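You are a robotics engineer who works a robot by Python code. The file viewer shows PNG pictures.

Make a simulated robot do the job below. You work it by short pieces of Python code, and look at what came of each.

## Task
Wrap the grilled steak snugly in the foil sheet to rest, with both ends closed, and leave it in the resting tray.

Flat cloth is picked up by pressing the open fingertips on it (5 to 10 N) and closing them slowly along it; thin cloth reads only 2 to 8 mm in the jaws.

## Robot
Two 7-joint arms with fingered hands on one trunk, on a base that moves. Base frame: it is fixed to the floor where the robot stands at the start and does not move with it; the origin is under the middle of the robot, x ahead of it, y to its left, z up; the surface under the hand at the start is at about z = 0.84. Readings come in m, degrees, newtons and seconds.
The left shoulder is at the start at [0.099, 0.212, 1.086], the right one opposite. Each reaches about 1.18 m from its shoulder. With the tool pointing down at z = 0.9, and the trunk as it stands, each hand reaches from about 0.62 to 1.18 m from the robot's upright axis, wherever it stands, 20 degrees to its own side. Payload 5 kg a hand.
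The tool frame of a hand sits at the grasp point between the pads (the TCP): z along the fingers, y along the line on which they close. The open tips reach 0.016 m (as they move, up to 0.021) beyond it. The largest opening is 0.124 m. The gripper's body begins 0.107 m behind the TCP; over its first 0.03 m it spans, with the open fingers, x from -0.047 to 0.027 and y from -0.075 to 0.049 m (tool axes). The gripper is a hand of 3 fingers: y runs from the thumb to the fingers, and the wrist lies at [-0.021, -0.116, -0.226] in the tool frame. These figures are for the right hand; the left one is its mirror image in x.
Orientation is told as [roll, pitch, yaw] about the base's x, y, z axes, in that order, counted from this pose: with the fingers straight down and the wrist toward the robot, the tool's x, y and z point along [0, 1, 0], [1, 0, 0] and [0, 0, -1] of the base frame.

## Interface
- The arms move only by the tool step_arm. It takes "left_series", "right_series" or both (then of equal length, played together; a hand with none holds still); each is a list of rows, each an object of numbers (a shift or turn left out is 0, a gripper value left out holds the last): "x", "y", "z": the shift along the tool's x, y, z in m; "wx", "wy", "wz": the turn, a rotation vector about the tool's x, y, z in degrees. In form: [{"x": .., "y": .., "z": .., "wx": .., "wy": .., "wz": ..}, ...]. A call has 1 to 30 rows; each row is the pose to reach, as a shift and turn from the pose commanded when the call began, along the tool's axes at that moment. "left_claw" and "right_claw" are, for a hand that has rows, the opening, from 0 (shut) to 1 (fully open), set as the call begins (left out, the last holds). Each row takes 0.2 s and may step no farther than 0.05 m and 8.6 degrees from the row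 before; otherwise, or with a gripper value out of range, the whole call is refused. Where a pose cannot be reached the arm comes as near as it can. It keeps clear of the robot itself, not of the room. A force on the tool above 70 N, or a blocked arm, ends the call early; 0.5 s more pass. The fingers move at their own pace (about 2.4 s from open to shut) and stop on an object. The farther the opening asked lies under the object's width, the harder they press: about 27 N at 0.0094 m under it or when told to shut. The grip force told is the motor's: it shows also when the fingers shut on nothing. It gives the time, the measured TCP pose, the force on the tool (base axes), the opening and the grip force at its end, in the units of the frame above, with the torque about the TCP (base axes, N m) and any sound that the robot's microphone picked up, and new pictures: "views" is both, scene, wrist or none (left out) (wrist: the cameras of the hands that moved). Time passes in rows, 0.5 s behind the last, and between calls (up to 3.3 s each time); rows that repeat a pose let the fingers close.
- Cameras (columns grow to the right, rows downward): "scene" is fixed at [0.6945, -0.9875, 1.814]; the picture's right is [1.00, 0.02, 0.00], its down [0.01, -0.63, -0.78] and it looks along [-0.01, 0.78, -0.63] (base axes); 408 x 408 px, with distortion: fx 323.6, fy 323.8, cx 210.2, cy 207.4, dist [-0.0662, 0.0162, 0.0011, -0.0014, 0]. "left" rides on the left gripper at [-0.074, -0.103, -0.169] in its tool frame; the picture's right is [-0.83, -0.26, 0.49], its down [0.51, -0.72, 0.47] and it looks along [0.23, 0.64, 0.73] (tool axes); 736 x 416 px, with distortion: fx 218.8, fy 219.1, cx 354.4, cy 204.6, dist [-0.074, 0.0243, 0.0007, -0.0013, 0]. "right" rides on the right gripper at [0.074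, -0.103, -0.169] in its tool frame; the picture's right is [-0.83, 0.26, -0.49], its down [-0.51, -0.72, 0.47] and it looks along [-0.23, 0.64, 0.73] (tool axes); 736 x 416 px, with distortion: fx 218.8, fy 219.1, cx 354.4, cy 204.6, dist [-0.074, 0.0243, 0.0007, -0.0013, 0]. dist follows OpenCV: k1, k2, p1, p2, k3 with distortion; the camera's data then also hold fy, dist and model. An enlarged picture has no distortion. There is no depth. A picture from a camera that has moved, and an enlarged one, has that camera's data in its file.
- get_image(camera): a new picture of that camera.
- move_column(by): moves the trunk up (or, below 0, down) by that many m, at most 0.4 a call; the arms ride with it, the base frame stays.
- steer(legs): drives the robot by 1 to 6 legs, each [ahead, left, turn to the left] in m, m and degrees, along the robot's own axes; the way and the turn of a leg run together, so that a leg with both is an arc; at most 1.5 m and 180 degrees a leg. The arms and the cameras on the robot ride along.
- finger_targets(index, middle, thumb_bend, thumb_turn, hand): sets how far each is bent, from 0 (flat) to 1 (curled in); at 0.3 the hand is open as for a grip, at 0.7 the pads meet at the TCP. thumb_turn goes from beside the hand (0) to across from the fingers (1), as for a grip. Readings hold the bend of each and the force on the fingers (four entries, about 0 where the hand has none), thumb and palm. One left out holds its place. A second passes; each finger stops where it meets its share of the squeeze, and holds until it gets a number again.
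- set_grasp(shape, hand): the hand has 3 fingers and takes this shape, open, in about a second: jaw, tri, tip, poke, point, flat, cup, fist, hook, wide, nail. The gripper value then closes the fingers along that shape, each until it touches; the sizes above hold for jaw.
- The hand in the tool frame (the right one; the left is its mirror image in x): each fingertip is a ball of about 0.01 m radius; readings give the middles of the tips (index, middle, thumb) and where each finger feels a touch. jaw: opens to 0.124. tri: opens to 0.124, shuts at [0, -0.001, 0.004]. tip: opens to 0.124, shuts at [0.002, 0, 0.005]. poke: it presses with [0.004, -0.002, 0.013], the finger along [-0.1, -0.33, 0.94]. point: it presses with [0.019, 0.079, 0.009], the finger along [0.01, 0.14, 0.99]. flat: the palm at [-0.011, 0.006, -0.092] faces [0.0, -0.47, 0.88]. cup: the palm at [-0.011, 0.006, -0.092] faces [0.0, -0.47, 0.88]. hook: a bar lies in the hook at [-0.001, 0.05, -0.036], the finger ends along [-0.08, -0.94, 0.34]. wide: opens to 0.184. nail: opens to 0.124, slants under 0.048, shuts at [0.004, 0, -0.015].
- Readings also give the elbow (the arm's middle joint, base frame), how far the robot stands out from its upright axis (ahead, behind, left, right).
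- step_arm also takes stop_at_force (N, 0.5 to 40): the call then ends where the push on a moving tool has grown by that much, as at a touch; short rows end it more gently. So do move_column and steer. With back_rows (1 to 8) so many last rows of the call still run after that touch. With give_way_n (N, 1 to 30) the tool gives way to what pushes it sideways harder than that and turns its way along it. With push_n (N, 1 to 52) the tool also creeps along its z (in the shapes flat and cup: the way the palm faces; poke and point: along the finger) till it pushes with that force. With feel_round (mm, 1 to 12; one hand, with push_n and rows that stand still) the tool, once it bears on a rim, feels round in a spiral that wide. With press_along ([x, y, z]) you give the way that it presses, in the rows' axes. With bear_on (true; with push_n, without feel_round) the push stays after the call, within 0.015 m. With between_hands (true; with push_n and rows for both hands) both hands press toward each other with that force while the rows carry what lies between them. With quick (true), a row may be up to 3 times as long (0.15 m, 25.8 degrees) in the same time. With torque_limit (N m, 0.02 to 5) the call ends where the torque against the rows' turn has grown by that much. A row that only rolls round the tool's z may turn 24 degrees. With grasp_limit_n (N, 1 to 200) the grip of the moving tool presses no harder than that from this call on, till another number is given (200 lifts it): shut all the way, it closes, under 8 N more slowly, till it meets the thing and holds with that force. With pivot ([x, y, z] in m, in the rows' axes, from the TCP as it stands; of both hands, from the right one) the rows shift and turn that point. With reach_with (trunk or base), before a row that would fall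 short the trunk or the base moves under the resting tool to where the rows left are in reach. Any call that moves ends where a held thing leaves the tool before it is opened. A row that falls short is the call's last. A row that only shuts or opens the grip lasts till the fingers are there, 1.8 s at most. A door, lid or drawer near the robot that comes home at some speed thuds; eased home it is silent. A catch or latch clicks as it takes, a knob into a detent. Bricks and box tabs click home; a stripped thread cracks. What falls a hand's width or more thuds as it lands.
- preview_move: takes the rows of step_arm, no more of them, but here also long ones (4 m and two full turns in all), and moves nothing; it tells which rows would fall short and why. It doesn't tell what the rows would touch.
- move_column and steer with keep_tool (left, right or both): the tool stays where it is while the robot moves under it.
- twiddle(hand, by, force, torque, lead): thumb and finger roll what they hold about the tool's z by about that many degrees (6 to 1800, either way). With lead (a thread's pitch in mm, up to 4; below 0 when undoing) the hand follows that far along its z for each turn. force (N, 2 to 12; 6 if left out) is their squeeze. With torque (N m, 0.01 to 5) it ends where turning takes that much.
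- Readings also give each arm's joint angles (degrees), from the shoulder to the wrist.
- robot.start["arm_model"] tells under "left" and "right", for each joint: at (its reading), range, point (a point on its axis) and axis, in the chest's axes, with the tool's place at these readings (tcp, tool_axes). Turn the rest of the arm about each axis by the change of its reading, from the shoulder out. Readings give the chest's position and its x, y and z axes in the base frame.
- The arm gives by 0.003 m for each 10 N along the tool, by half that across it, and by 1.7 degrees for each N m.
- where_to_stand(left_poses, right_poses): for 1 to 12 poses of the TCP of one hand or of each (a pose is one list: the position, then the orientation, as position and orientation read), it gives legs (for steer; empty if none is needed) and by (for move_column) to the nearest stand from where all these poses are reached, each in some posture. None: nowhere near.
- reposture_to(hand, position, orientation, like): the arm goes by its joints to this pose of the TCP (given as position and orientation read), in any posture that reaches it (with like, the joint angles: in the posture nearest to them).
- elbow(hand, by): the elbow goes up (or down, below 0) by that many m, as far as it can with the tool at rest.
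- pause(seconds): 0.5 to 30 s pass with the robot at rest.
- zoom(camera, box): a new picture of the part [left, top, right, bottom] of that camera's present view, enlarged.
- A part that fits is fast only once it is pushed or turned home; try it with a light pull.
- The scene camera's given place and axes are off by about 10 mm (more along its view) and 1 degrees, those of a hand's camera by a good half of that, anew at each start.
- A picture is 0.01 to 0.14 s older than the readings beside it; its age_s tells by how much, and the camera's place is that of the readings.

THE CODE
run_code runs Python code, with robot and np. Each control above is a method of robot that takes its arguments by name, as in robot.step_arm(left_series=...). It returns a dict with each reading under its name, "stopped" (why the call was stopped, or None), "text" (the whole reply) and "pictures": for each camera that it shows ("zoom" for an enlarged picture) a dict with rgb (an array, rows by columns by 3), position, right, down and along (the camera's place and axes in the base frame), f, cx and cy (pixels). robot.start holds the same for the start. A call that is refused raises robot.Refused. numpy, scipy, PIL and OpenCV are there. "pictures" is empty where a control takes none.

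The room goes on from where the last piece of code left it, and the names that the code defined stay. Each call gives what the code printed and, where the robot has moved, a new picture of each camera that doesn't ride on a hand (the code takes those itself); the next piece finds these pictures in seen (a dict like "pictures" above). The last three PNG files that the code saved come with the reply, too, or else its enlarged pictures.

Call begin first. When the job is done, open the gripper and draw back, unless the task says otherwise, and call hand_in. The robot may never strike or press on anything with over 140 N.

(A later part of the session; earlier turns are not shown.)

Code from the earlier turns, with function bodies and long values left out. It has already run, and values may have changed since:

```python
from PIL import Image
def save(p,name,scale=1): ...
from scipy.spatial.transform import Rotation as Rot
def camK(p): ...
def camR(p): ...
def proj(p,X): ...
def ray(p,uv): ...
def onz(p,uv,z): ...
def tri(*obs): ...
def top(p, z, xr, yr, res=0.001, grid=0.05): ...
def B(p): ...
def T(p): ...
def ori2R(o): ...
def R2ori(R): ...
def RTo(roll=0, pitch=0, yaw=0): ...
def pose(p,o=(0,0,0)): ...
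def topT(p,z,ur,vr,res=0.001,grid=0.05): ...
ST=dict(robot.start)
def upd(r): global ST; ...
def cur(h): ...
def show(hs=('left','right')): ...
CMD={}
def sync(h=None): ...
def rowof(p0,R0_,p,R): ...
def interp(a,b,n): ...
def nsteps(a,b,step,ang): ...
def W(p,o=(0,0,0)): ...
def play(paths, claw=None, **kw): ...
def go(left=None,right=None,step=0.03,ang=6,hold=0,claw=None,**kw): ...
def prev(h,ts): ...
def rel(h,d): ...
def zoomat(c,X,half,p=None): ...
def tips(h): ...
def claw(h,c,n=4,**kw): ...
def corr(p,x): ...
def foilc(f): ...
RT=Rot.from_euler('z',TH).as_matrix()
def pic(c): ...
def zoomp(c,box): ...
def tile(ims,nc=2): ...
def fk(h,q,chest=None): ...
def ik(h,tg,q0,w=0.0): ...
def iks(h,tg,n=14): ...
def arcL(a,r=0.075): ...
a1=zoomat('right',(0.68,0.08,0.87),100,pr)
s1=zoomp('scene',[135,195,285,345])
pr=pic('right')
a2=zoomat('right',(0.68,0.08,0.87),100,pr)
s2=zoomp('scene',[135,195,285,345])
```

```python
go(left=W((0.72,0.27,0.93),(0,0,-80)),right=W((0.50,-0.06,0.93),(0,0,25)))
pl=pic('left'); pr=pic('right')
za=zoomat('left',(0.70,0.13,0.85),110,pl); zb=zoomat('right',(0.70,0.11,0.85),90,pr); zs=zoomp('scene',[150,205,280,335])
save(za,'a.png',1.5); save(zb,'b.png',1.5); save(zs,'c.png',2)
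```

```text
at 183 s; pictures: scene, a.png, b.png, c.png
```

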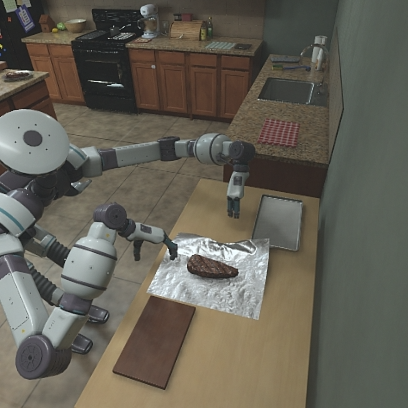

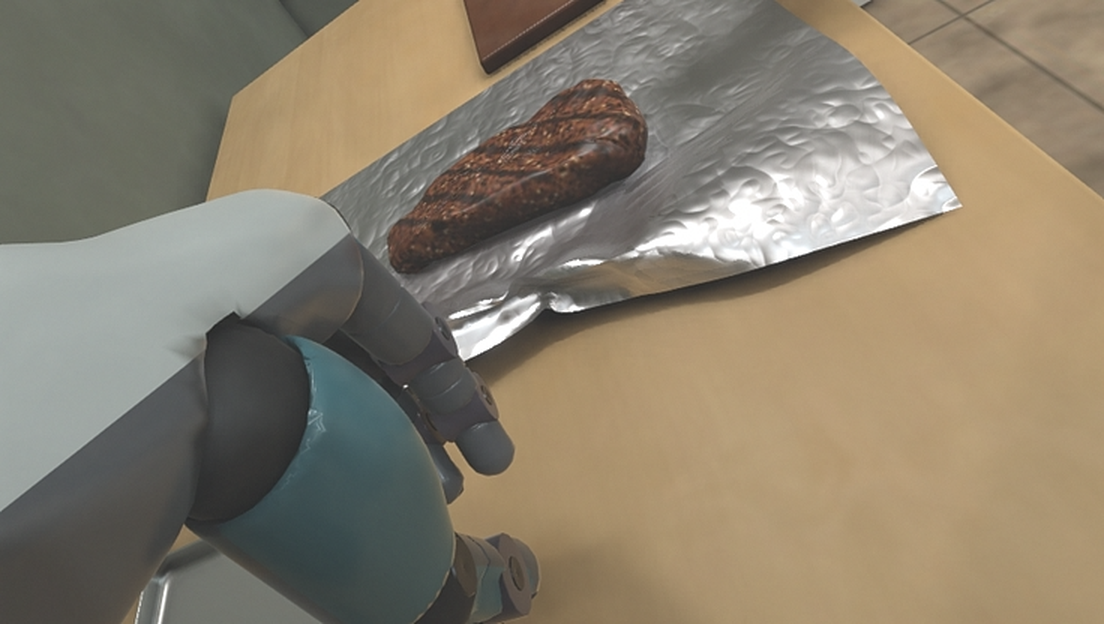

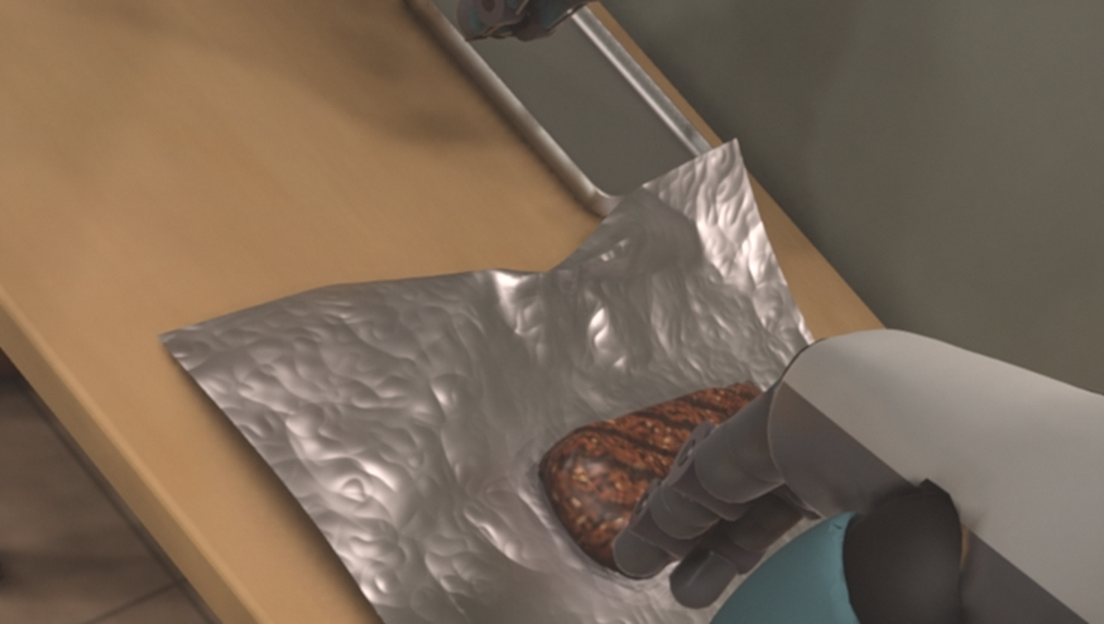

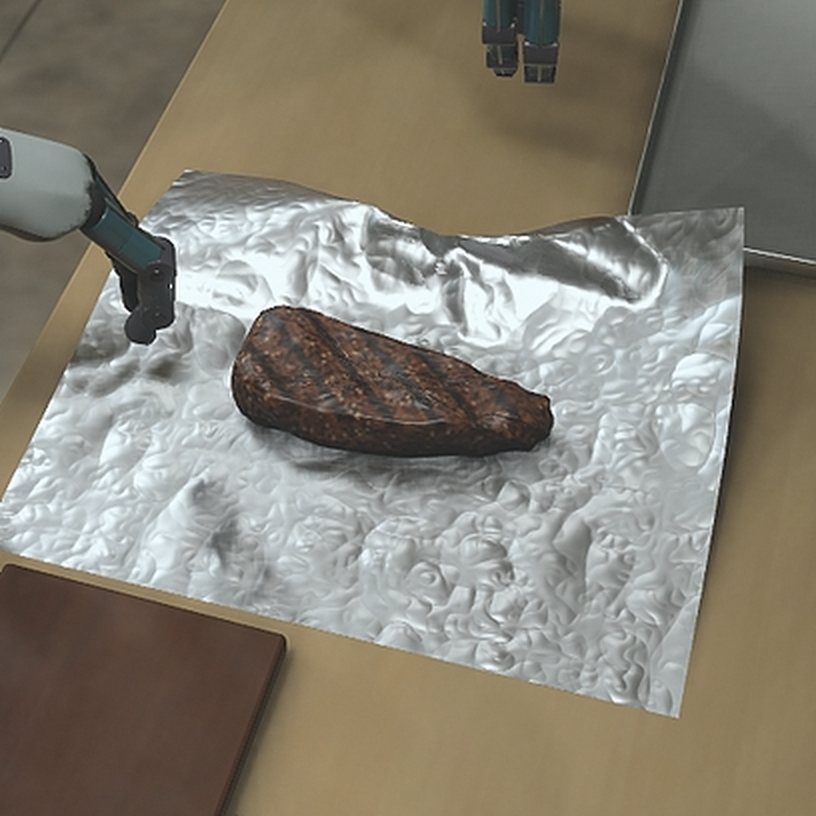

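```python
def triT(*obs):
    X,e=tri(*[(p,((uv[0]+0.5)/s-0.5,(uv[1]+0.5)/s-0.5)) for p,uv,s in obs]); return np.round(T(X),4),e
print(triT((za,(961,206),1.5),(zb,(161,335),1.5),(zs,(186,170),2)))
print(triT((zb,(737,139),1.5),(zs,(744,207),2)))
# low side view with the left camera: hand leaned outward
def lean(yaw,tilt,side=0):
    # yaw about z; tilt>0: fingers point forward (toward tool +y), wrist goes back and down
    R=RTo(0,0,yaw); return R@Rot.from_euler('xy',[-tilt,side],degrees=True).as_matrix()
for tl in (30,45,60):
    R=lean(-90,tl); print(tl,T(R[:,2]),T(R@np.array([0.021,-0.116,-0.226])),T(R@np.array([-0.074,-0.103,-0.169])))
    print(prev('left',[W((0.78,0.25,0.90),R)])[:200])
```

```text
(array([0.5099, 0.1656, 0.8428]), [0.0011, 0.0013, 0.0007])
(array([0.8919, 0.1564, 0.9218]), [0.0, 0.0])
30 [ 0.    -0.5   -0.866] [0.021  0.2135 0.1377] [-0.074   0.1737  0.0949]
every row is in reach
left fingertips at the last pose, as now bent (base frame): [[0.805, 0.018, 0.905], [0.828, 0.012, 0.905], [0.823, 0.055, 0.884]]
45 [ 0.     -0.7071 -0.7071] [0.021  0.2418 0.0778] [-0.074   0.1923  0.0467]
every row is in reach
left fingertips at the last pose, as now bent (base frame): [[0.805, 0.021, 0.91], [0.828, 0.014, 0.91], [0.822, 0.051, 0.88]]
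60 [ 0.    -0.866 -0.5  ] [0.021  0.2537 0.0125] [-0.074   0.1979 -0.0047]
every row is in reach
left fingertips at the last pose, as now bent (base frame): [[0.806, 0.024, 0.914], [0.829, 0.018, 0.914], [0.821, 0.046, 0.877]]
at 183 s; pictures: scene
```

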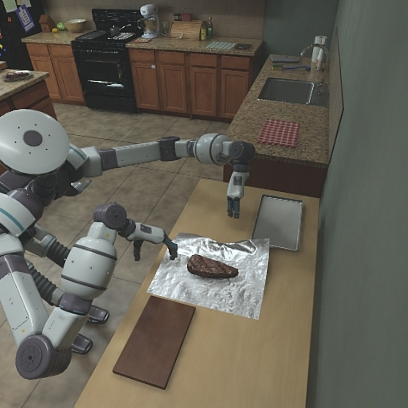

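```python
go(left=W((0.82,0.28,0.935),lean(-90,40)))
show('left')
pl=pic('left'); save(pl,'l.png',1.5)
za=zoomat('left',(0.72,0.13,0.87),100,pl); save(za,'a.png',1.5)
```

```text
left T [0.8214 0.281  0.9334] ori [  0.1 -39.9 -90.2] F [1.1 0.1 0.3] gap 0.0251 gf 0.0 ff [0.0, 0.0, 0.1, 0.1, 0.0, 0.0] q [116.9, 27.6, -47.7, 24.7, 129.8, -100.5, -86.2]
at 185 s; pictures: scene, l.png, a.png
```

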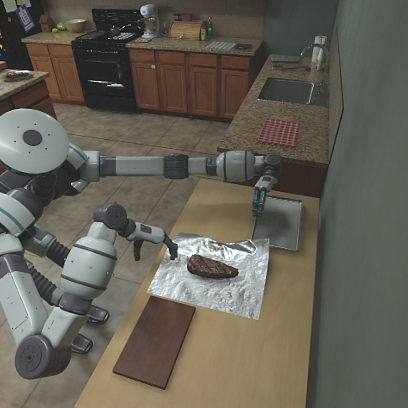

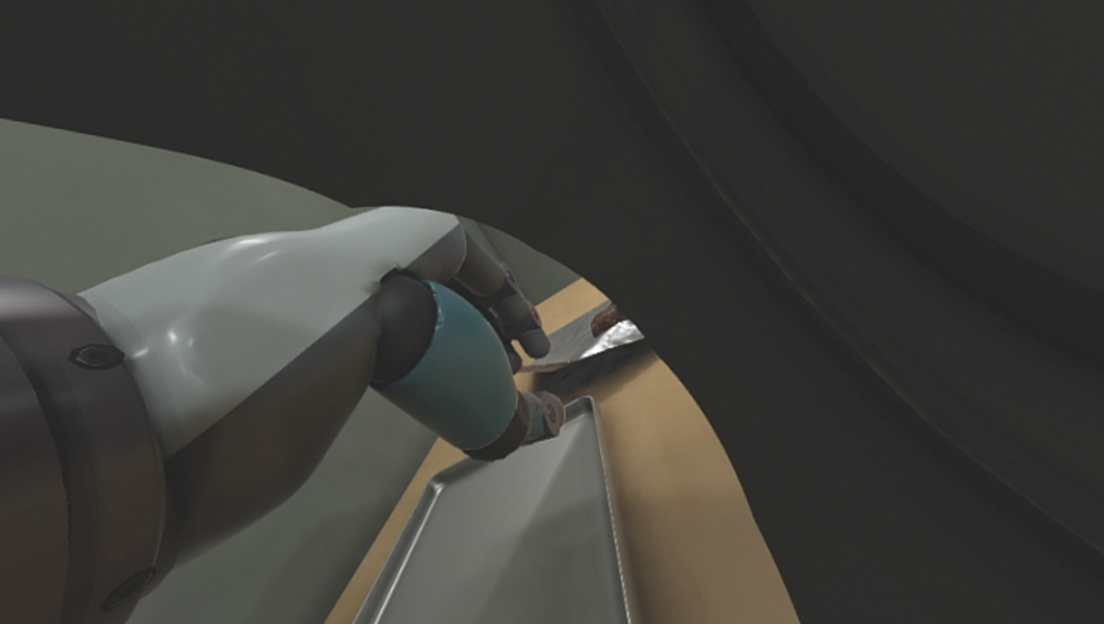

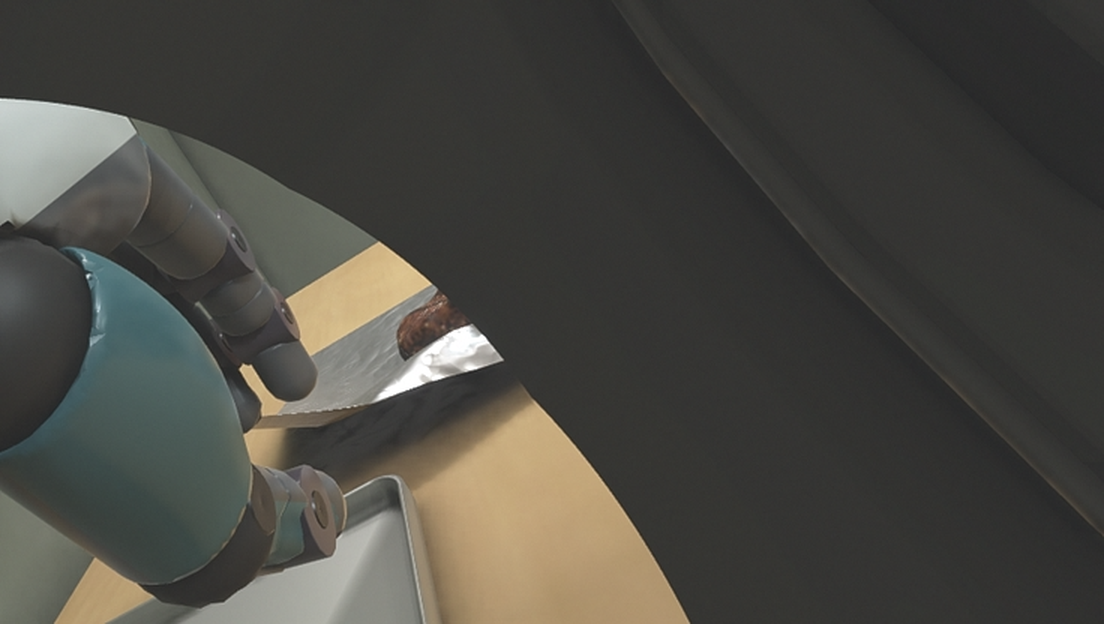

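```python
go(left=W((0.70,0.33,0.93),lean(-50,25)))
show('left')
p1=pic('left'); z1=zoomat('left',(0.70,0.14,0.87),110,p1); save(z1,'a.png',1.5)
go(left=W((0.70,0.27,1.02),lean(-30,0)))
p2=pic('left'); z2=zoomat('left',(0.70,0.14,0.87),110,p2); save(z2,'b.png',1.5)
print(T(p1['position']),T(p2['position']))
```

```text
left T [0.7007 0.3281 0.9285] ori [  0.1 -25.4 -50. ] F [-0.1 -0.9  0. ] gap 0.0251 gf 0.0 ff [0.0, 0.0, 0.0, 0.1, 0.0, 0.0] q [102.2, 66.8, -54.4, 95.8, 112.6, -47.6, -34.8]
[0.5443 0.4102 1.0352] [0.5779 0.2601 1.1839]
at 190 s; pictures: scene, a.png, b.png
```

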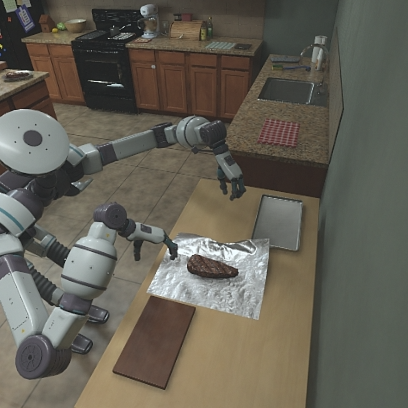

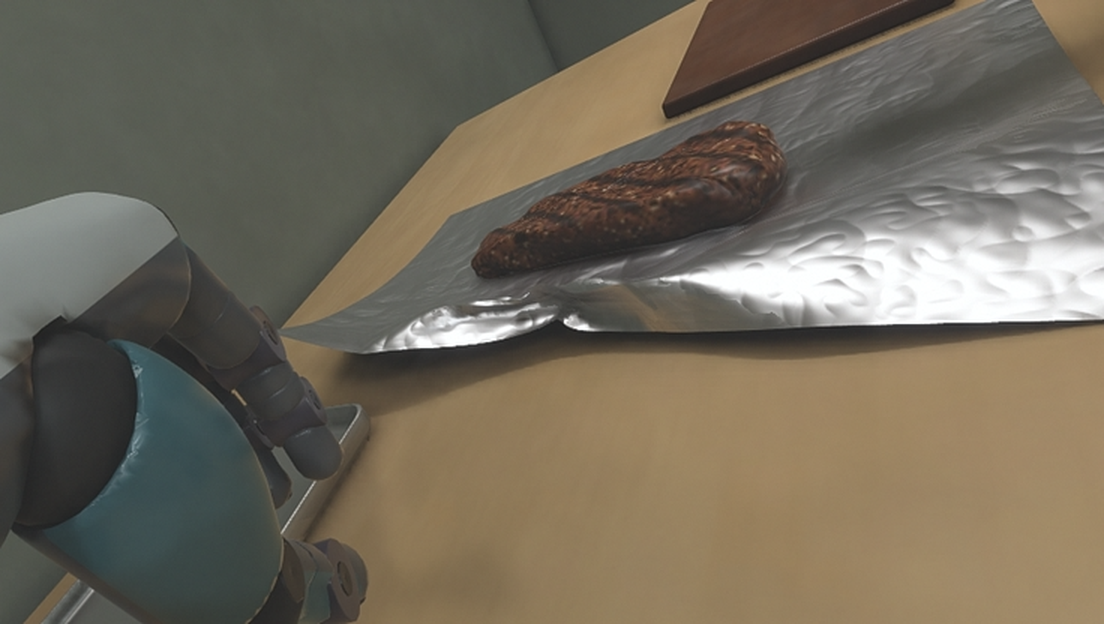

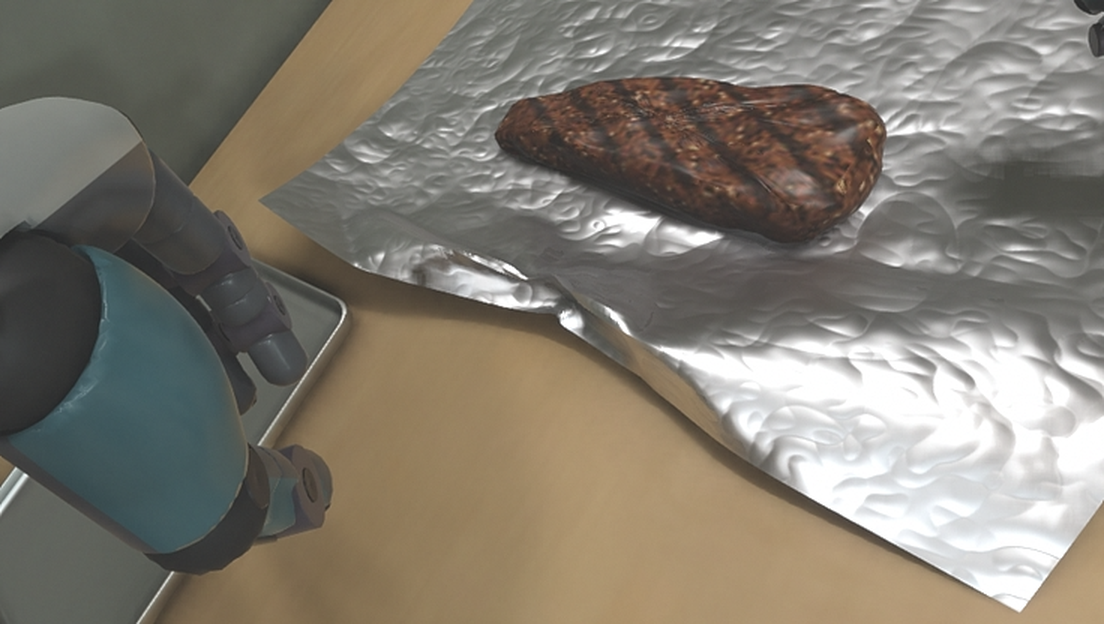

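```python
def dens(P,n=40):
    P=np.array(P,float); return np.vstack([np.linspace(P[i],P[i+1],n,endpoint=False) for i in range(len(P)-1)]+[P[-1:]])
def curve3(pa,A,pb,Bc,s=1.5):
    Bd=dens(Bc); rb=[ray(pb,(u+0.5)/s-0.5) for u in Bd]
    for a in A:
        o,v=ray(pa,(np.array(a,float)+0.5)/s-0.5); best=None
        for (o2,v2) in rb:
            n=np.cross(v,v2); d=abs((o2-o)@n)/np.linalg.norm(n)
            if best is None or d<best[0]:
                t=np.linalg.lstsq(np.c_[v,-v2],o2-o,rcond=None)[0][0]; best=(d,o+t*v)
        print(a,np.round(T(best[1]),3),round(best[0],4))
curve3(z1,[(280,331),(320,343),(363,354),(420,349),(490,343),(530,333),(559,320),(585,332),(680,333),(780,330),(880,325),(1000,323),(1100,320)],
       z2,[(260,201),(310,236),(360,269),(430,289),(490,305),(558,316),(565,328),(640,377),(700,428),(770,475),(880,535),(1020,612)])
```

```text
(280, 331) [0.874 0.159 0.915] 0.0001
(320, 343) [0.843 0.16  0.898] 0.0001
(363, 354) [0.812 0.162 0.882] 0.0002
(420, 349) [0.775 0.153 0.872] 0.0003
(490, 343) [0.735 0.142 0.86 ] 0.0003
(530, 333) [0.712 0.136 0.857] 0.0001
(559, 320) [0.695 0.133 0.86 ] 0.0004
(585, 332) [0.683 0.136 0.851] 0.0004
(680, 333) [0.636 0.147 0.848] 0.0001
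(780, 330) [0.596 0.159 0.85 ] 0.0003
(880, 325) [0.566 0.162 0.848] 0.0004
(1000, 323) [0.537 0.164 0.843] 0.0001
(1100, 320) [0.517 0.164 0.839] 0.0004
at 190 s; pictures: none, as the robot has not moved
```

```python
go(left=W((0.70,0.30,1.0),lean(0,0)))
ims=[]
for sh in ('flat','cup','point','poke','hook','wide'):
    upd(robot.set_grasp(shape=sh,hand='left'))
    print(sh,ST['left_bend'],ST['left_fingertips'])
    ims.append(zoomat('scene',(0.71,0.30,1.05),42))
tile(ims,3).save('a.png')
```

```text
flat [0.05, 0.04, 0.32, 0.06] [[-0.0143, 0.113, -0.0241], [0.0156, 0.1237, -0.017], [-0.0554, 0.067, -0.0577]]
cup [0.0, 0.0, 0.33, 0.1] [[-0.0254, 0.1186, -0.0304], [0.0137, 0.1352, -0.0288], [-0.0649, 0.0533, -0.0469]]
point [0.27, 0.97, 1.0, 0.64] [[-0.0192, 0.0789, -0.0015], [0.0133, -0.0102, -0.0638], [-0.0239, 0.0397, -0.0334]]
poke [0.68, 0.9, 1.0, 0.96] [[-0.0039, 0.0094, 0.0059], [0.0133, -0.0045, -0.0507], [-0.0119, 0.0002, -0.0474]]
hook [0.58, 0.51, 0.76, 0.16] [[-0.0103, 0.0435, -0.0205], [0.0137, 0.0475, -0.0116], [-0.0614, 0.0596, -0.0524]]
wide [0.16, 0.18, 0.02, 0.8] [[-0.008, 0.0998, -0.0188], [0.0166, 0.0963, -0.0156], [-0.0061, -0.0968, -0.014]]
at 199 s; pictures: scene, a.png
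```

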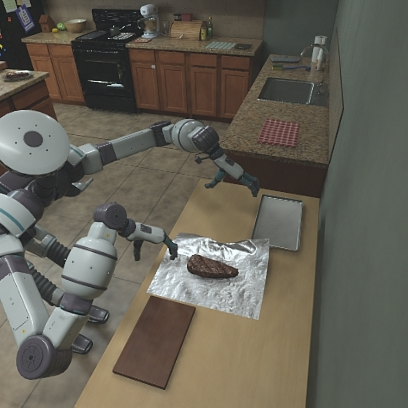

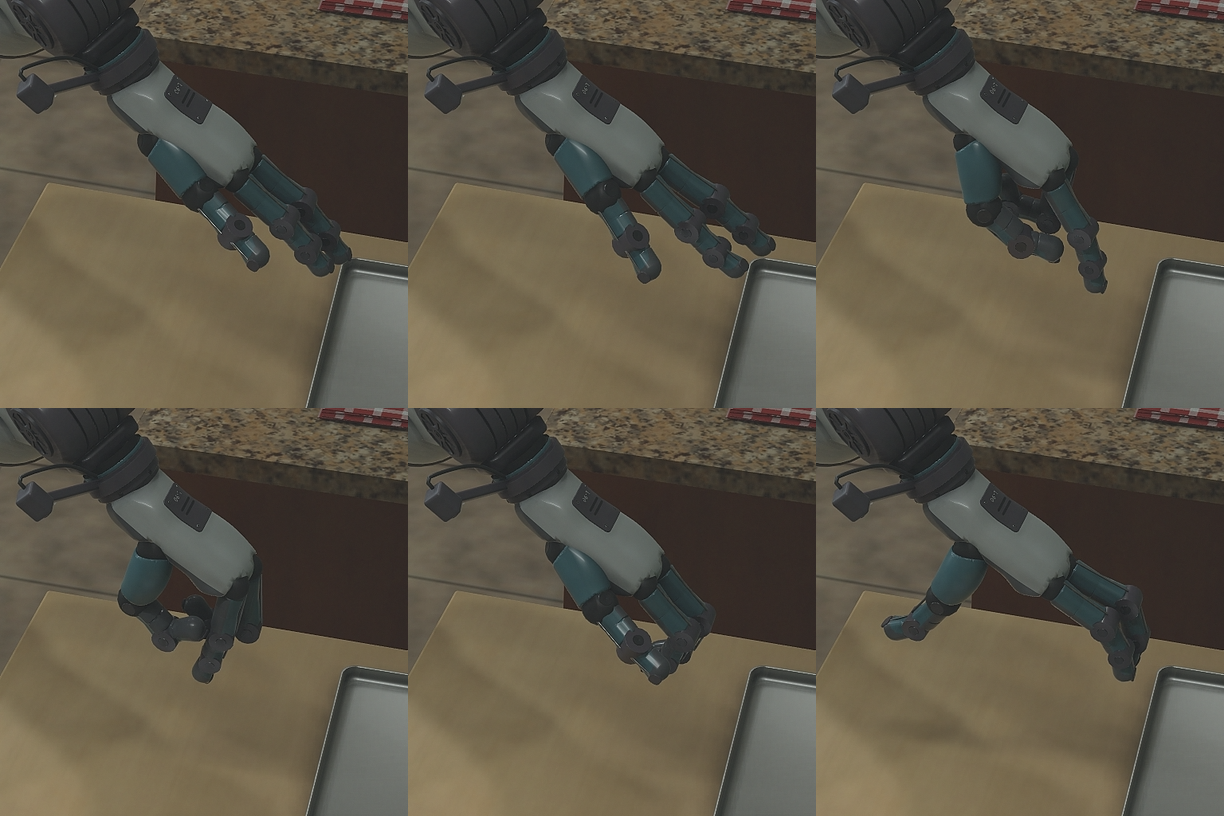

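```python
upd(robot.set_grasp(shape='flat',hand='left'))
upd(robot.pause(seconds=0.6))
print(ST['left_fingertips'],ST['left_bend'])
FT={}
FT['left']=np.array(ST['left_fingertips'])
def flatpose(h,p,head,slope,ft=None):
    ft=FT[h] if ft is None else ft
    e1=ft[1]-ft[0]; e1/=np.linalg.norm(e1); f=np.array([0,0.72,0.69]); e2=f-e1*(e1@f); e2/=np.linalg.norm(e2)
    hd=np.radians(head); s=np.radians(slope); a=hd+(np.pi/2 if h=='left' else -np.pi/2)
    w1=np.array([np.cos(a),np.sin(a),0]); w2=np.array([np.cos(hd)*np.cos(s),np.sin(hd)*np.cos(s),-np.sin(s)])
    R=RT@np.c_[w1,w2,np.cross(w1,w2)]@np.c_[e1,e2,np.cross(e1,e2)].T
    return (B(p)-R@ft[:2].mean(0),R)
def parts(h,t,ft=None):
    sx=1 if h=='right' else -1; ft=np.array(ST[h+'_fingertips']) if ft is None else ft
    return {k:np.round(T(t[0]+t[1]@np.array(v)),3) for k,v in dict(i=ft[0],m=ft[1],th=ft[2],wrist=(-0.021*sx,-0.116,-0.226),cam=(0.074*sx,-0.103,-0.169)).items()}
for s in (30,40):
    t=flatpose('left',(0.79,0.10,0.854),-90,s); print(parts('left',t), ik('left',t,np.array(ST['left_joint angles']),0.01))
    print(prev('left',[flatpose('left',(0.78,0.19,0.88),-90,s),t,flatpose('left',(0.69,0.06,0.87),-90,s),flatpose('left',(0.69,-0.04,0.88),-90,s)])[:300])
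```

```text
[[-0.0161, 0.1181, -0.0301], [0.015, 0.1309, -0.0238], [-0.0516, 0.0691, -0.058]] [0.01, 0.0, 0.7, 0.0]
{'i': array([0.773, 0.1  , 0.854]), 'm': array([0.807, 0.1  , 0.854]), 'th': array([0.717, 0.135, 0.864]), 'wrist': array([0.683, 0.366, 0.978]), 'cam': array([0.612, 0.303, 0.92 ])} (array([ 96.2752,  46.7543, -51.1627,  85.6946,  99.3018, -58.3364, -45.3017]), np.float64(0.015197504561179494))
every row is in reach
left fingertips at the last pose, as now bent (base frame): [[0.638, -0.214, 0.877], [0.671, -0.223, 0.878], [0.594, -0.165, 0.888]]
{'i': array([0.773, 0.1  , 0.854]), 'm': array([0.807, 0.1  , 0.854]), 'th': array([0.717, 0.133, 0.87 ]), 'wrist': array([0.683, 0.341, 1.023]), 'cam': array([0.612, 0.289, 0.954])} (array([104.2241,  47.6273, -58.88  ,  87.4078,  93.3619, -61.728 , -40.1549]), np.float64(0.004814499819314158))
every row is in reach
left fingertips at the last pose, as now bent (base frame): [[0.638, -0.214, 0.877], [0.671, -0.223, 0.878], [0.593, -0.167, 0.894]]
at 201 s; pictures: scene
```

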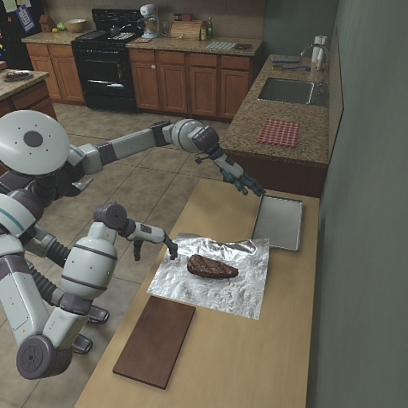

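```python
FP=lambda p,s=35,hd=-90: flatpose('left',p,hd,s)
go(left=[FP((0.77,0.24,0.93)),FP((0.78,0.185,0.858))],right=[W((0.52,-0.08,0.95),(0,0,25))]*2)
go(left=[FP((0.785,0.16,0.855)),FP((0.785,0.128,0.855))],step=0.006,hold=1)
show('left'); print(tips('left'))
pl=pic('left'); a=pl
go(left=[FP((0.785,0.118,0.868)),FP((0.78,0.105,0.882))],step=0.005,hold=1)
pl=pic('left'); pr=pic('right'); b=zoomat('right',(0.70,0.09,0.87),100,pr); s=zoomp('scene',[145,195,295,345])
tile([a,pl,b,s]).save('a.png')
```

```text
left T [0.7443 0.2381 0.8008] ori [  6.7 -11.6 -67.7] F [-0.5  0.2 -0.4] gap 0.1185 gf 0.0 ff [0.1, 0.0, 0.0, 0.1, 0.0, 0.0] q [105.8, 52.0, -64.8, 86.3, 104.2, -55.5, -46.6]
[[0.768  0.1289 0.852 ]
 [0.8022 0.1288 0.852 ]
 [0.7124 0.1631 0.8652]]
at 209 s; pictures: scene, a.png
```

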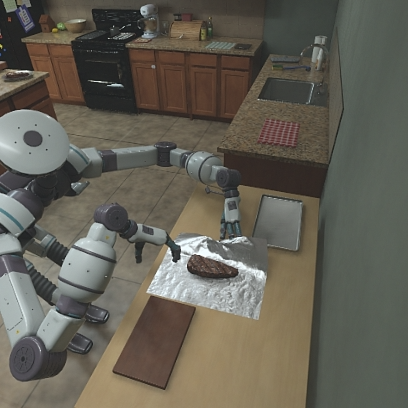

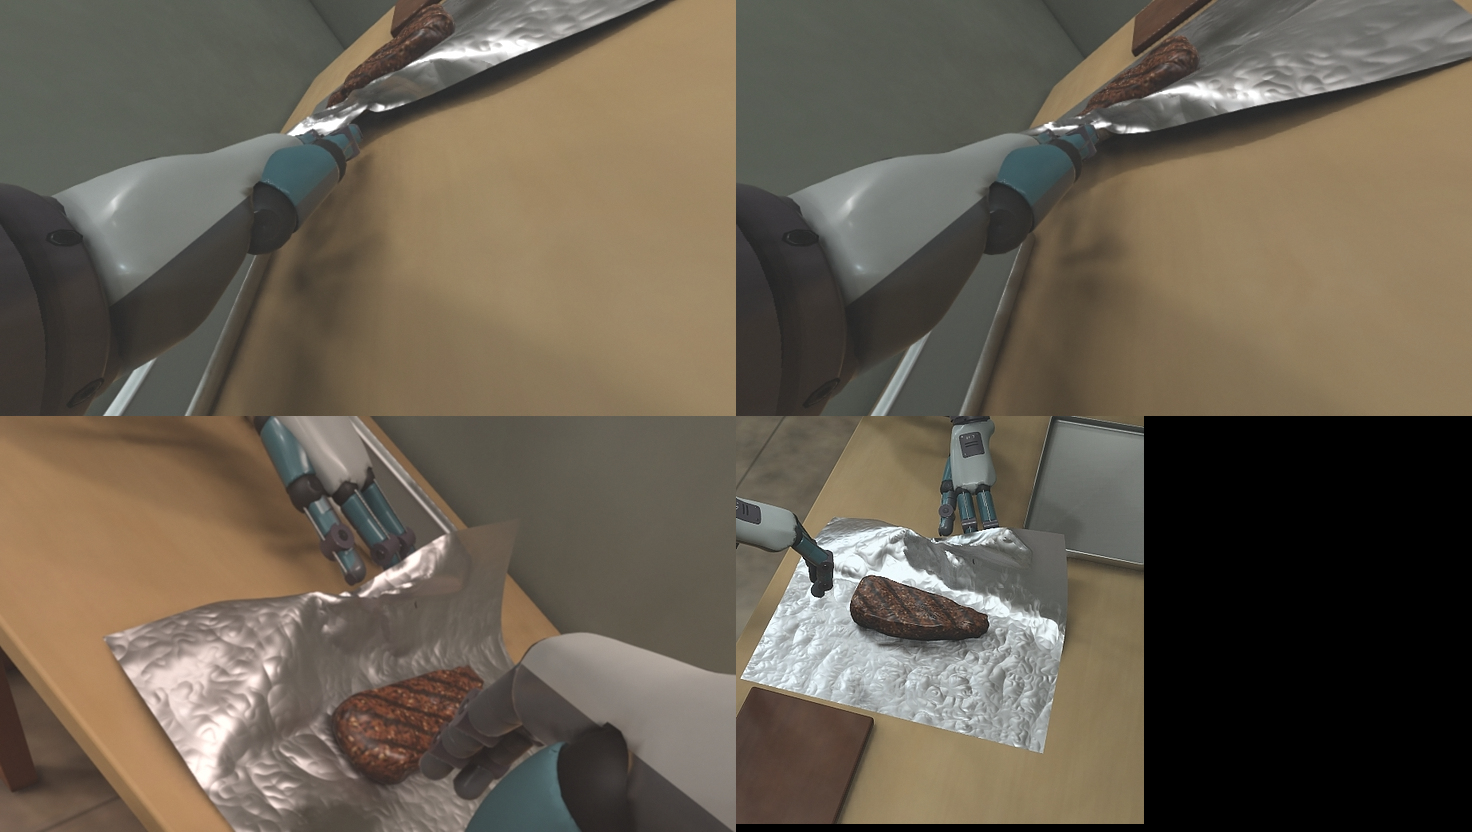

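```python
def look3(name='a.png',c=(0.70,0.05,0.87),half=110):
    global pl,pr,zr,zs
    pl=pic('left'); pr=pic('right'); zr=zoomat('right',c,half,pr); zs=zoomat('scene',c,70)
    tile([pl,zr,Image.fromarray(zs['rgb']).resize((416,416))],2).save(name)
go(left=[FP((0.77,0.09,0.892)),FP((0.755,0.072,0.897))],step=0.005,hold=1)
show('left')
look3()
```

```text
left T [0.7133 0.181  0.8429] ori [  6.7 -11.6 -67.7] F [-0.5 -0.   0.1] gap 0.1185 gf 0.1 ff [0.0, 0.0, 0.0, 0.0, 0.0, 0.1] q [109.0, 51.9, -66.1, 94.6, 99.5, -54.8, -35.5]
at 212 s; pictures: scene, a.png
```

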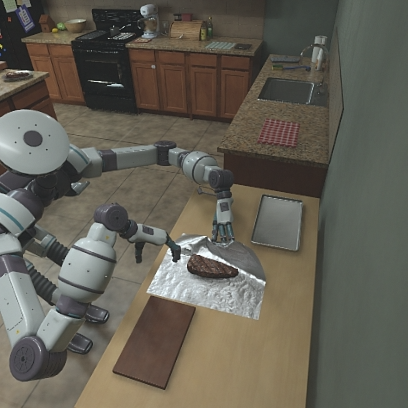

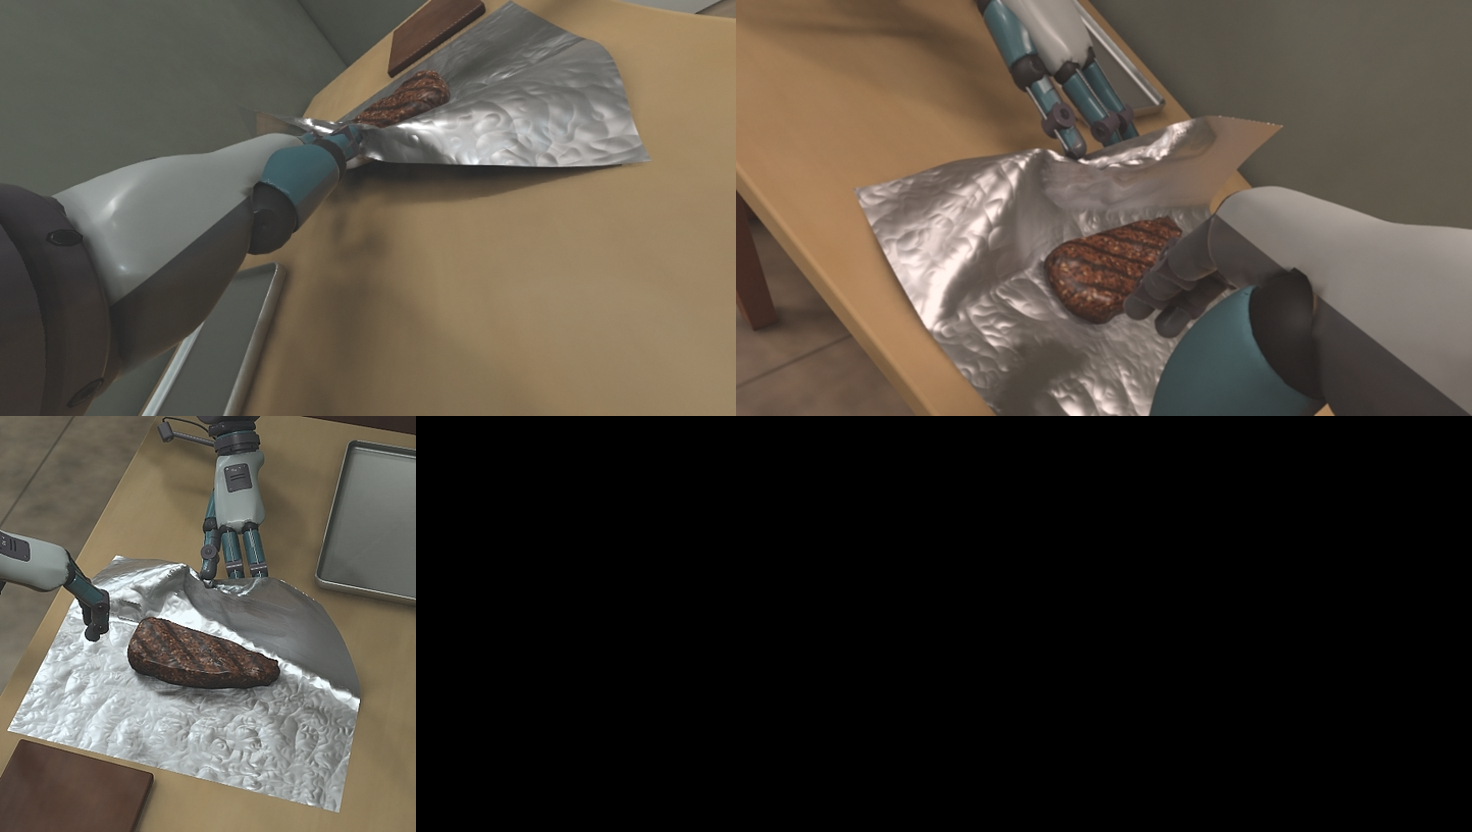

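```python
print(tips('left'))
a=zoomat('left',(0.685,0.11,0.895),45,pl); b=zoomat('right',(0.685,0.11,0.895),45,pr); s=zoomat('scene',(0.685,0.11,0.895),30)
tile([a,b,s]).save('a.png')
```

```text
[[0.737  0.0718 0.8941]
 [0.7712 0.0717 0.8941]
 [0.6814 0.1059 0.9073]]
at 212 s; pictures: a.png
```

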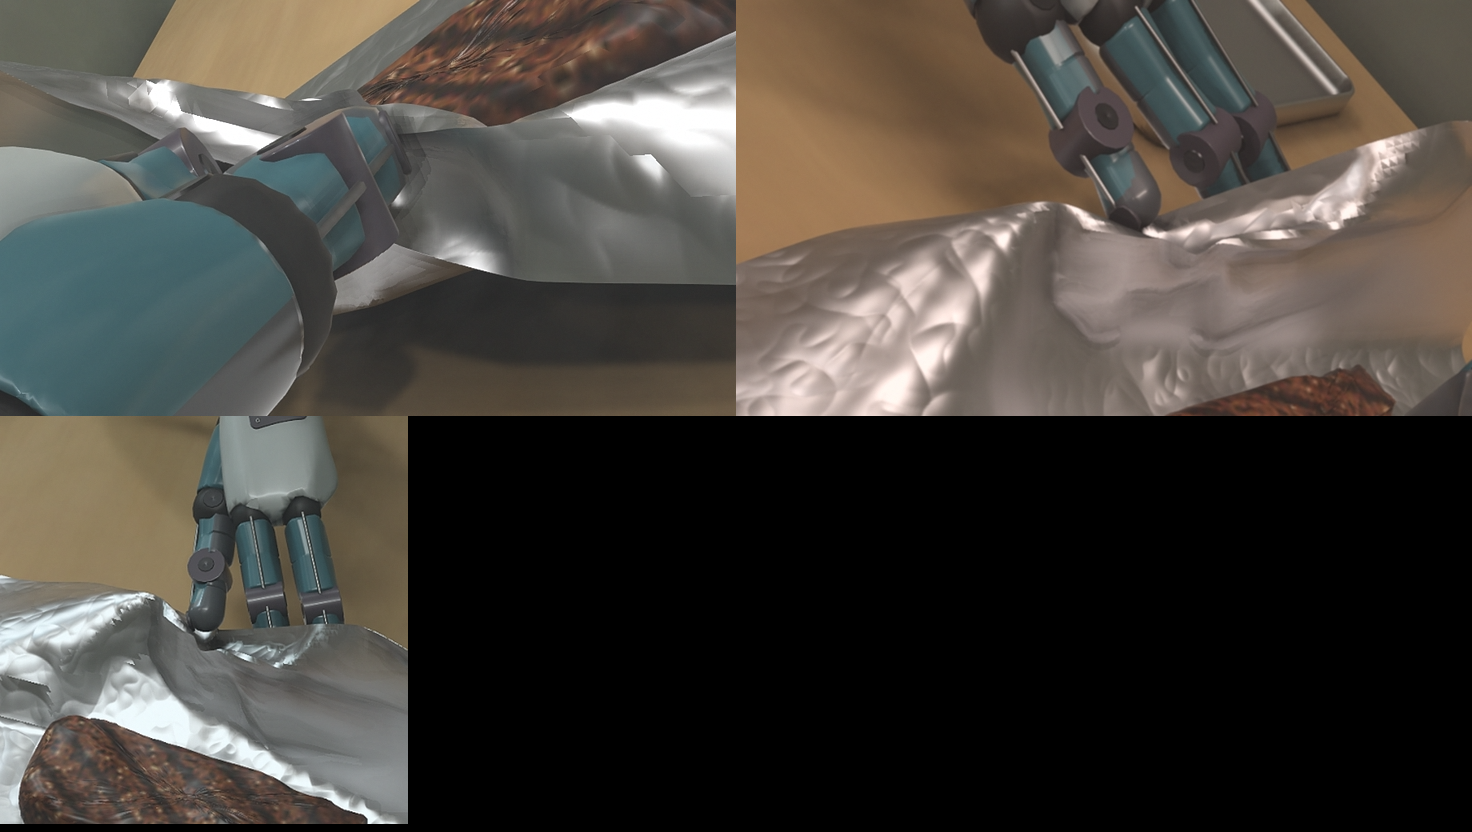

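```python
go(left=[FP((0.775,0.09,0.892))],step=0.005)
go(right=W((0.52,-0.12,1.0),(0,0,15)))
upd(robot.set_grasp(shape='flat',hand='right')); upd(robot.pause(seconds=0.8))
FT['right']=np.array(ST['right_fingertips']); print(ST['right_bend'],FT['right'])
for tb,tt in ((0,0),(0.35,0),(1,0),(1,0.3),(1,0.6),(1,1),(0,0.3),(0,0.6)):
    upd(robot.finger_targets(thumb_bend=tb,thumb_turn=tt,hand='right')); upd(robot.pause(seconds=0.8))
    ft=np.array(ST['right_fingertips']); print(tb,tt,ST['right_bend'],ft[2],[parts('right',flatpose('right',(0,0,0),0,s),ft)['th'] for s in (35,50)])
```

```text
[0.01, 0.0, 0.33, 0.0] [[ 0.0166  0.1178 -0.0298]
 [-0.0162  0.1311 -0.0237]
 [ 0.0517  0.069  -0.0573]]
0 0 [0.01, 0.0, 0.33, 0.01] [ 0.1248  0.0056 -0.0802] [array([-0.066,  0.167,  0.016]), array([-0.06 ,  0.167,  0.032])]
0.35 0 [0.01, 0.0, 0.33, 0.02] [ 0.1335 -0.0217 -0.0962] [array([-0.09 ,  0.188,  0.025]), array([-0.081,  0.188,  0.047])]
1 0 [0.01, 0.0, 0.87, 0.15] [ 0.0888  0.0461 -0.0712] [array([-0.043,  0.117,  0.019]), array([-0.036,  0.117,  0.029])]
1 0.3 [0.01, 0.0, 1.0, 0.27] [ 0.0527  0.0435 -0.0486] [array([-0.056,  0.082, -0.   ]), array([-0.054,  0.082,  0.014])]
1 0.6 [0.01, 0.0, 0.99, 0.11] [ 0.0463  0.0478 -0.053 ] [array([-0.055,  0.075,  0.006]), array([-0.052,  0.075,  0.02 ])]
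1 1 [0.01, 0.0, 1.0, 0.07] [ 0.0528  0.0487 -0.0556] [array([-0.052,  0.081,  0.008]), array([-0.048,  0.081,  0.021])]
0 0.3 [0.01, 0.0, 0.33, 0.28] [ 0.112  -0.0343 -0.0438] [array([-0.102,  0.164, -0.026]), array([-0.106,  0.164,  0.001])]
0 0.6 [0.01, 0.0, 0.02, 0.58] [ 0.0741 -0.0947 -0.0283] [array([-0.17 ,  0.149, -0.05 ]), array([-0.177,  0.149, -0.004])]
at 233 s; pictures: scene
```

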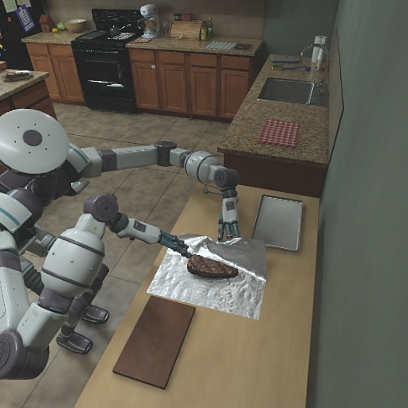

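```python
upd(robot.set_grasp(shape='jaw',hand='right'))
go(right=W((0.50,-0.06,0.95),(0,0,20)),claw=0.0,grasp_limit_n=3)
go(left=[FP((0.785,0.10,0.885))],step=0.005)
upd(robot.finger_targets(thumb_bend=0.35,thumb_turn=0,hand='left')); upd(robot.pause(seconds=0.8))
print(tips('left'))
go(left=[FP((0.77,0.095,0.87)),FP((0.72,0.09,0.866))],step=0.005,hold=1)
show('left')
look3()
```

```text
[[0.768  0.1001 0.8826]
 [0.8022 0.1    0.8826]
 [0.6707 0.1415 0.8892]]
left T [0.6796 0.2    0.8123] ori [  6.6 -11.6 -67.7] F [ 0.1 -0.3  0.2] gap 0.147 gf 0.0 ff [0.0, 0.0, 0.0, 0.0, 0.1, 0.0] q [105.1, 56.5, -66.0, 99.7, 99.3, -51.8, -36.1]
at 243 s; pictures: scene, a.png
```

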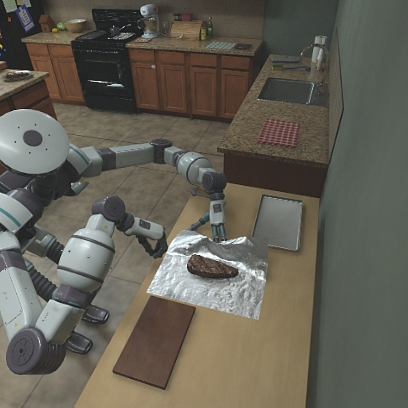

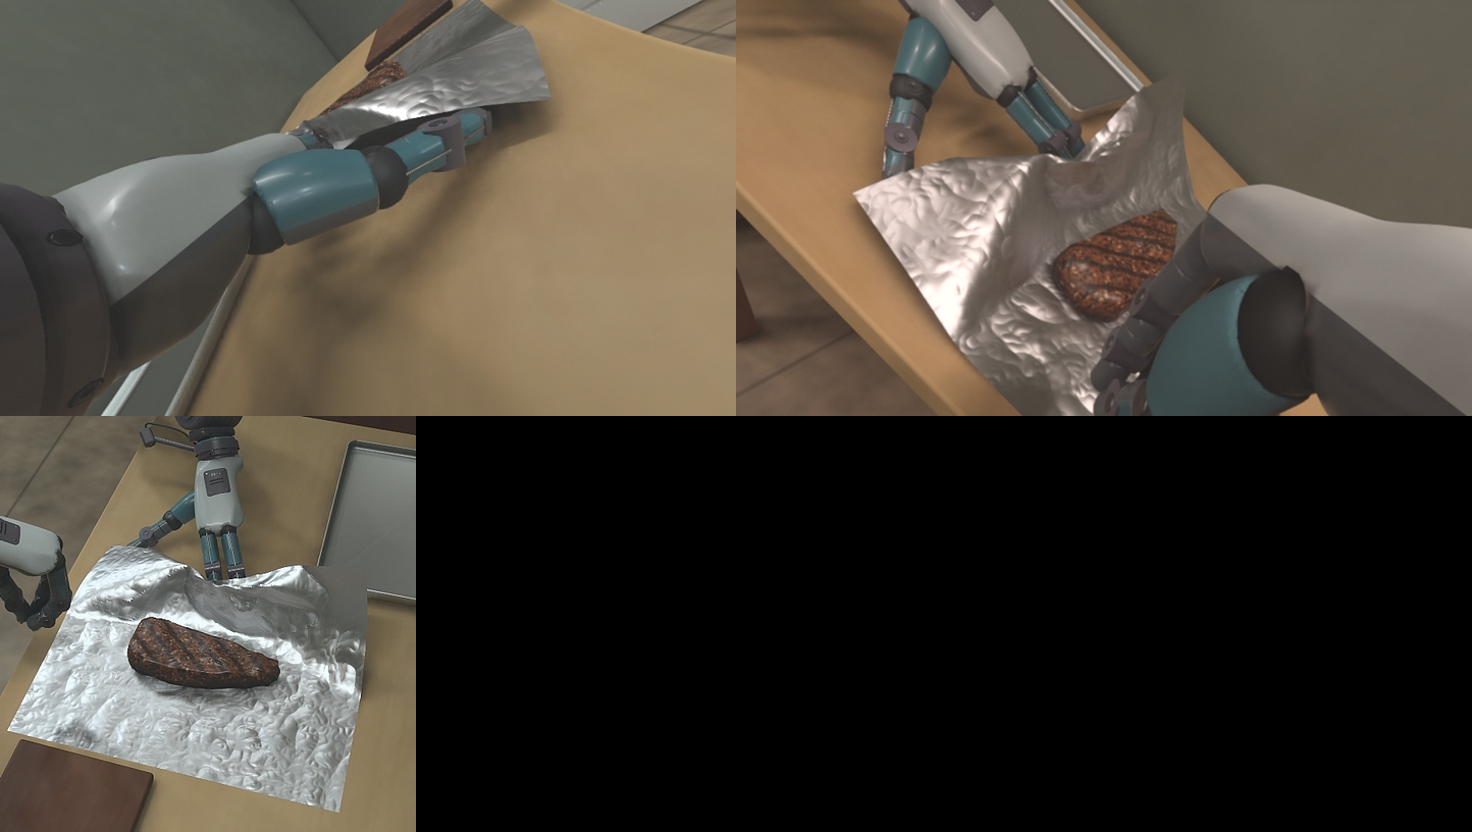

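```python
print(tips('left'),ST['left_bend'])
th=tips('left')[2]
a=zoomat('left',th,60,pl); b=zoomat('right',th,60,pr); c=zoomat('left',(0.71,0.12,0.885),45,pl)
tile([a,b,c]).save('a.png')
```

```text
[[0.7034 0.0908 0.8635]
 [0.7376 0.0907 0.8635]
 [0.5582 0.1637 0.8608]] [0.01, 0.0, 0.34, 0.17]
at 243 s; pictures: a.png
```

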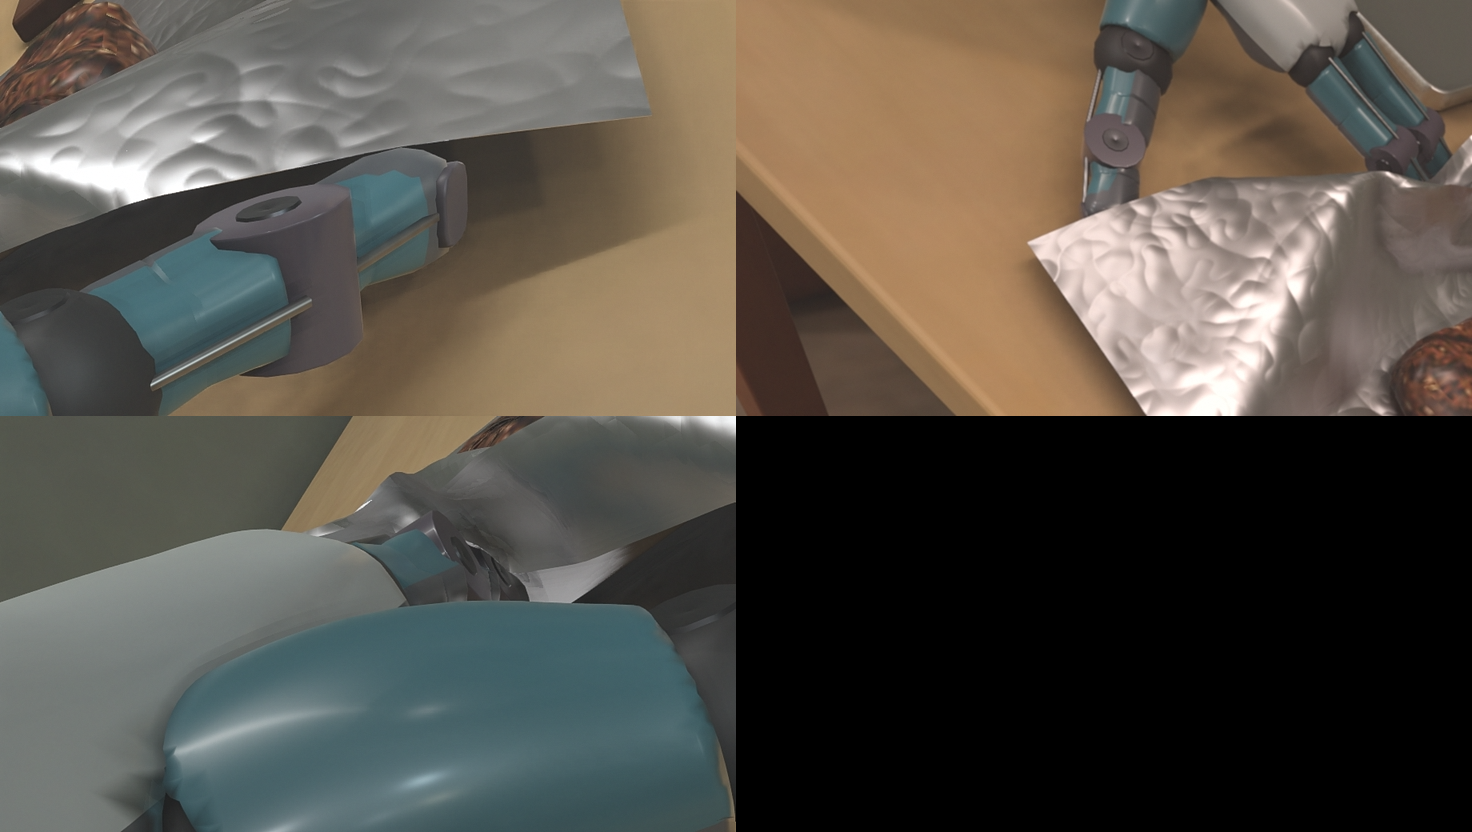

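```python
go(left=[FP((0.74,0.12,0.866)),FP((0.75,0.19,0.875)),FP((0.75,0.22,0.93))],step=0.008)
upd(robot.set_grasp(shape='jaw',hand='left'))
go(left=W((0.70,0.33,0.93),lean(-50,25)),claw=0.2)
p1=pic('left'); z1=zoomat('left',(0.70,0.14,0.87),125,p1); save(z1,'a.png',1.5)
go(left=W((0.70,0.27,1.02),lean(-30,0)))
p2=pic('left'); z2=zoomat('left',(0.70,0.14,0.87),125,p2); save(z2,'b.png',1.5)
pr=pic('right'); zr=zoomat('right',(0.68,0.08,0.87),110,pr); zs=zoomat('scene',(0.7,0.03,0.87),70)
tile([zr,zs]).save('c.png')
```

```text
stopped: stopped in row 11 (left hand): the held thing left the tool; the commanded pose is now the measured one
at 250 s; pictures: scene, a.png, b.png, c.png
```

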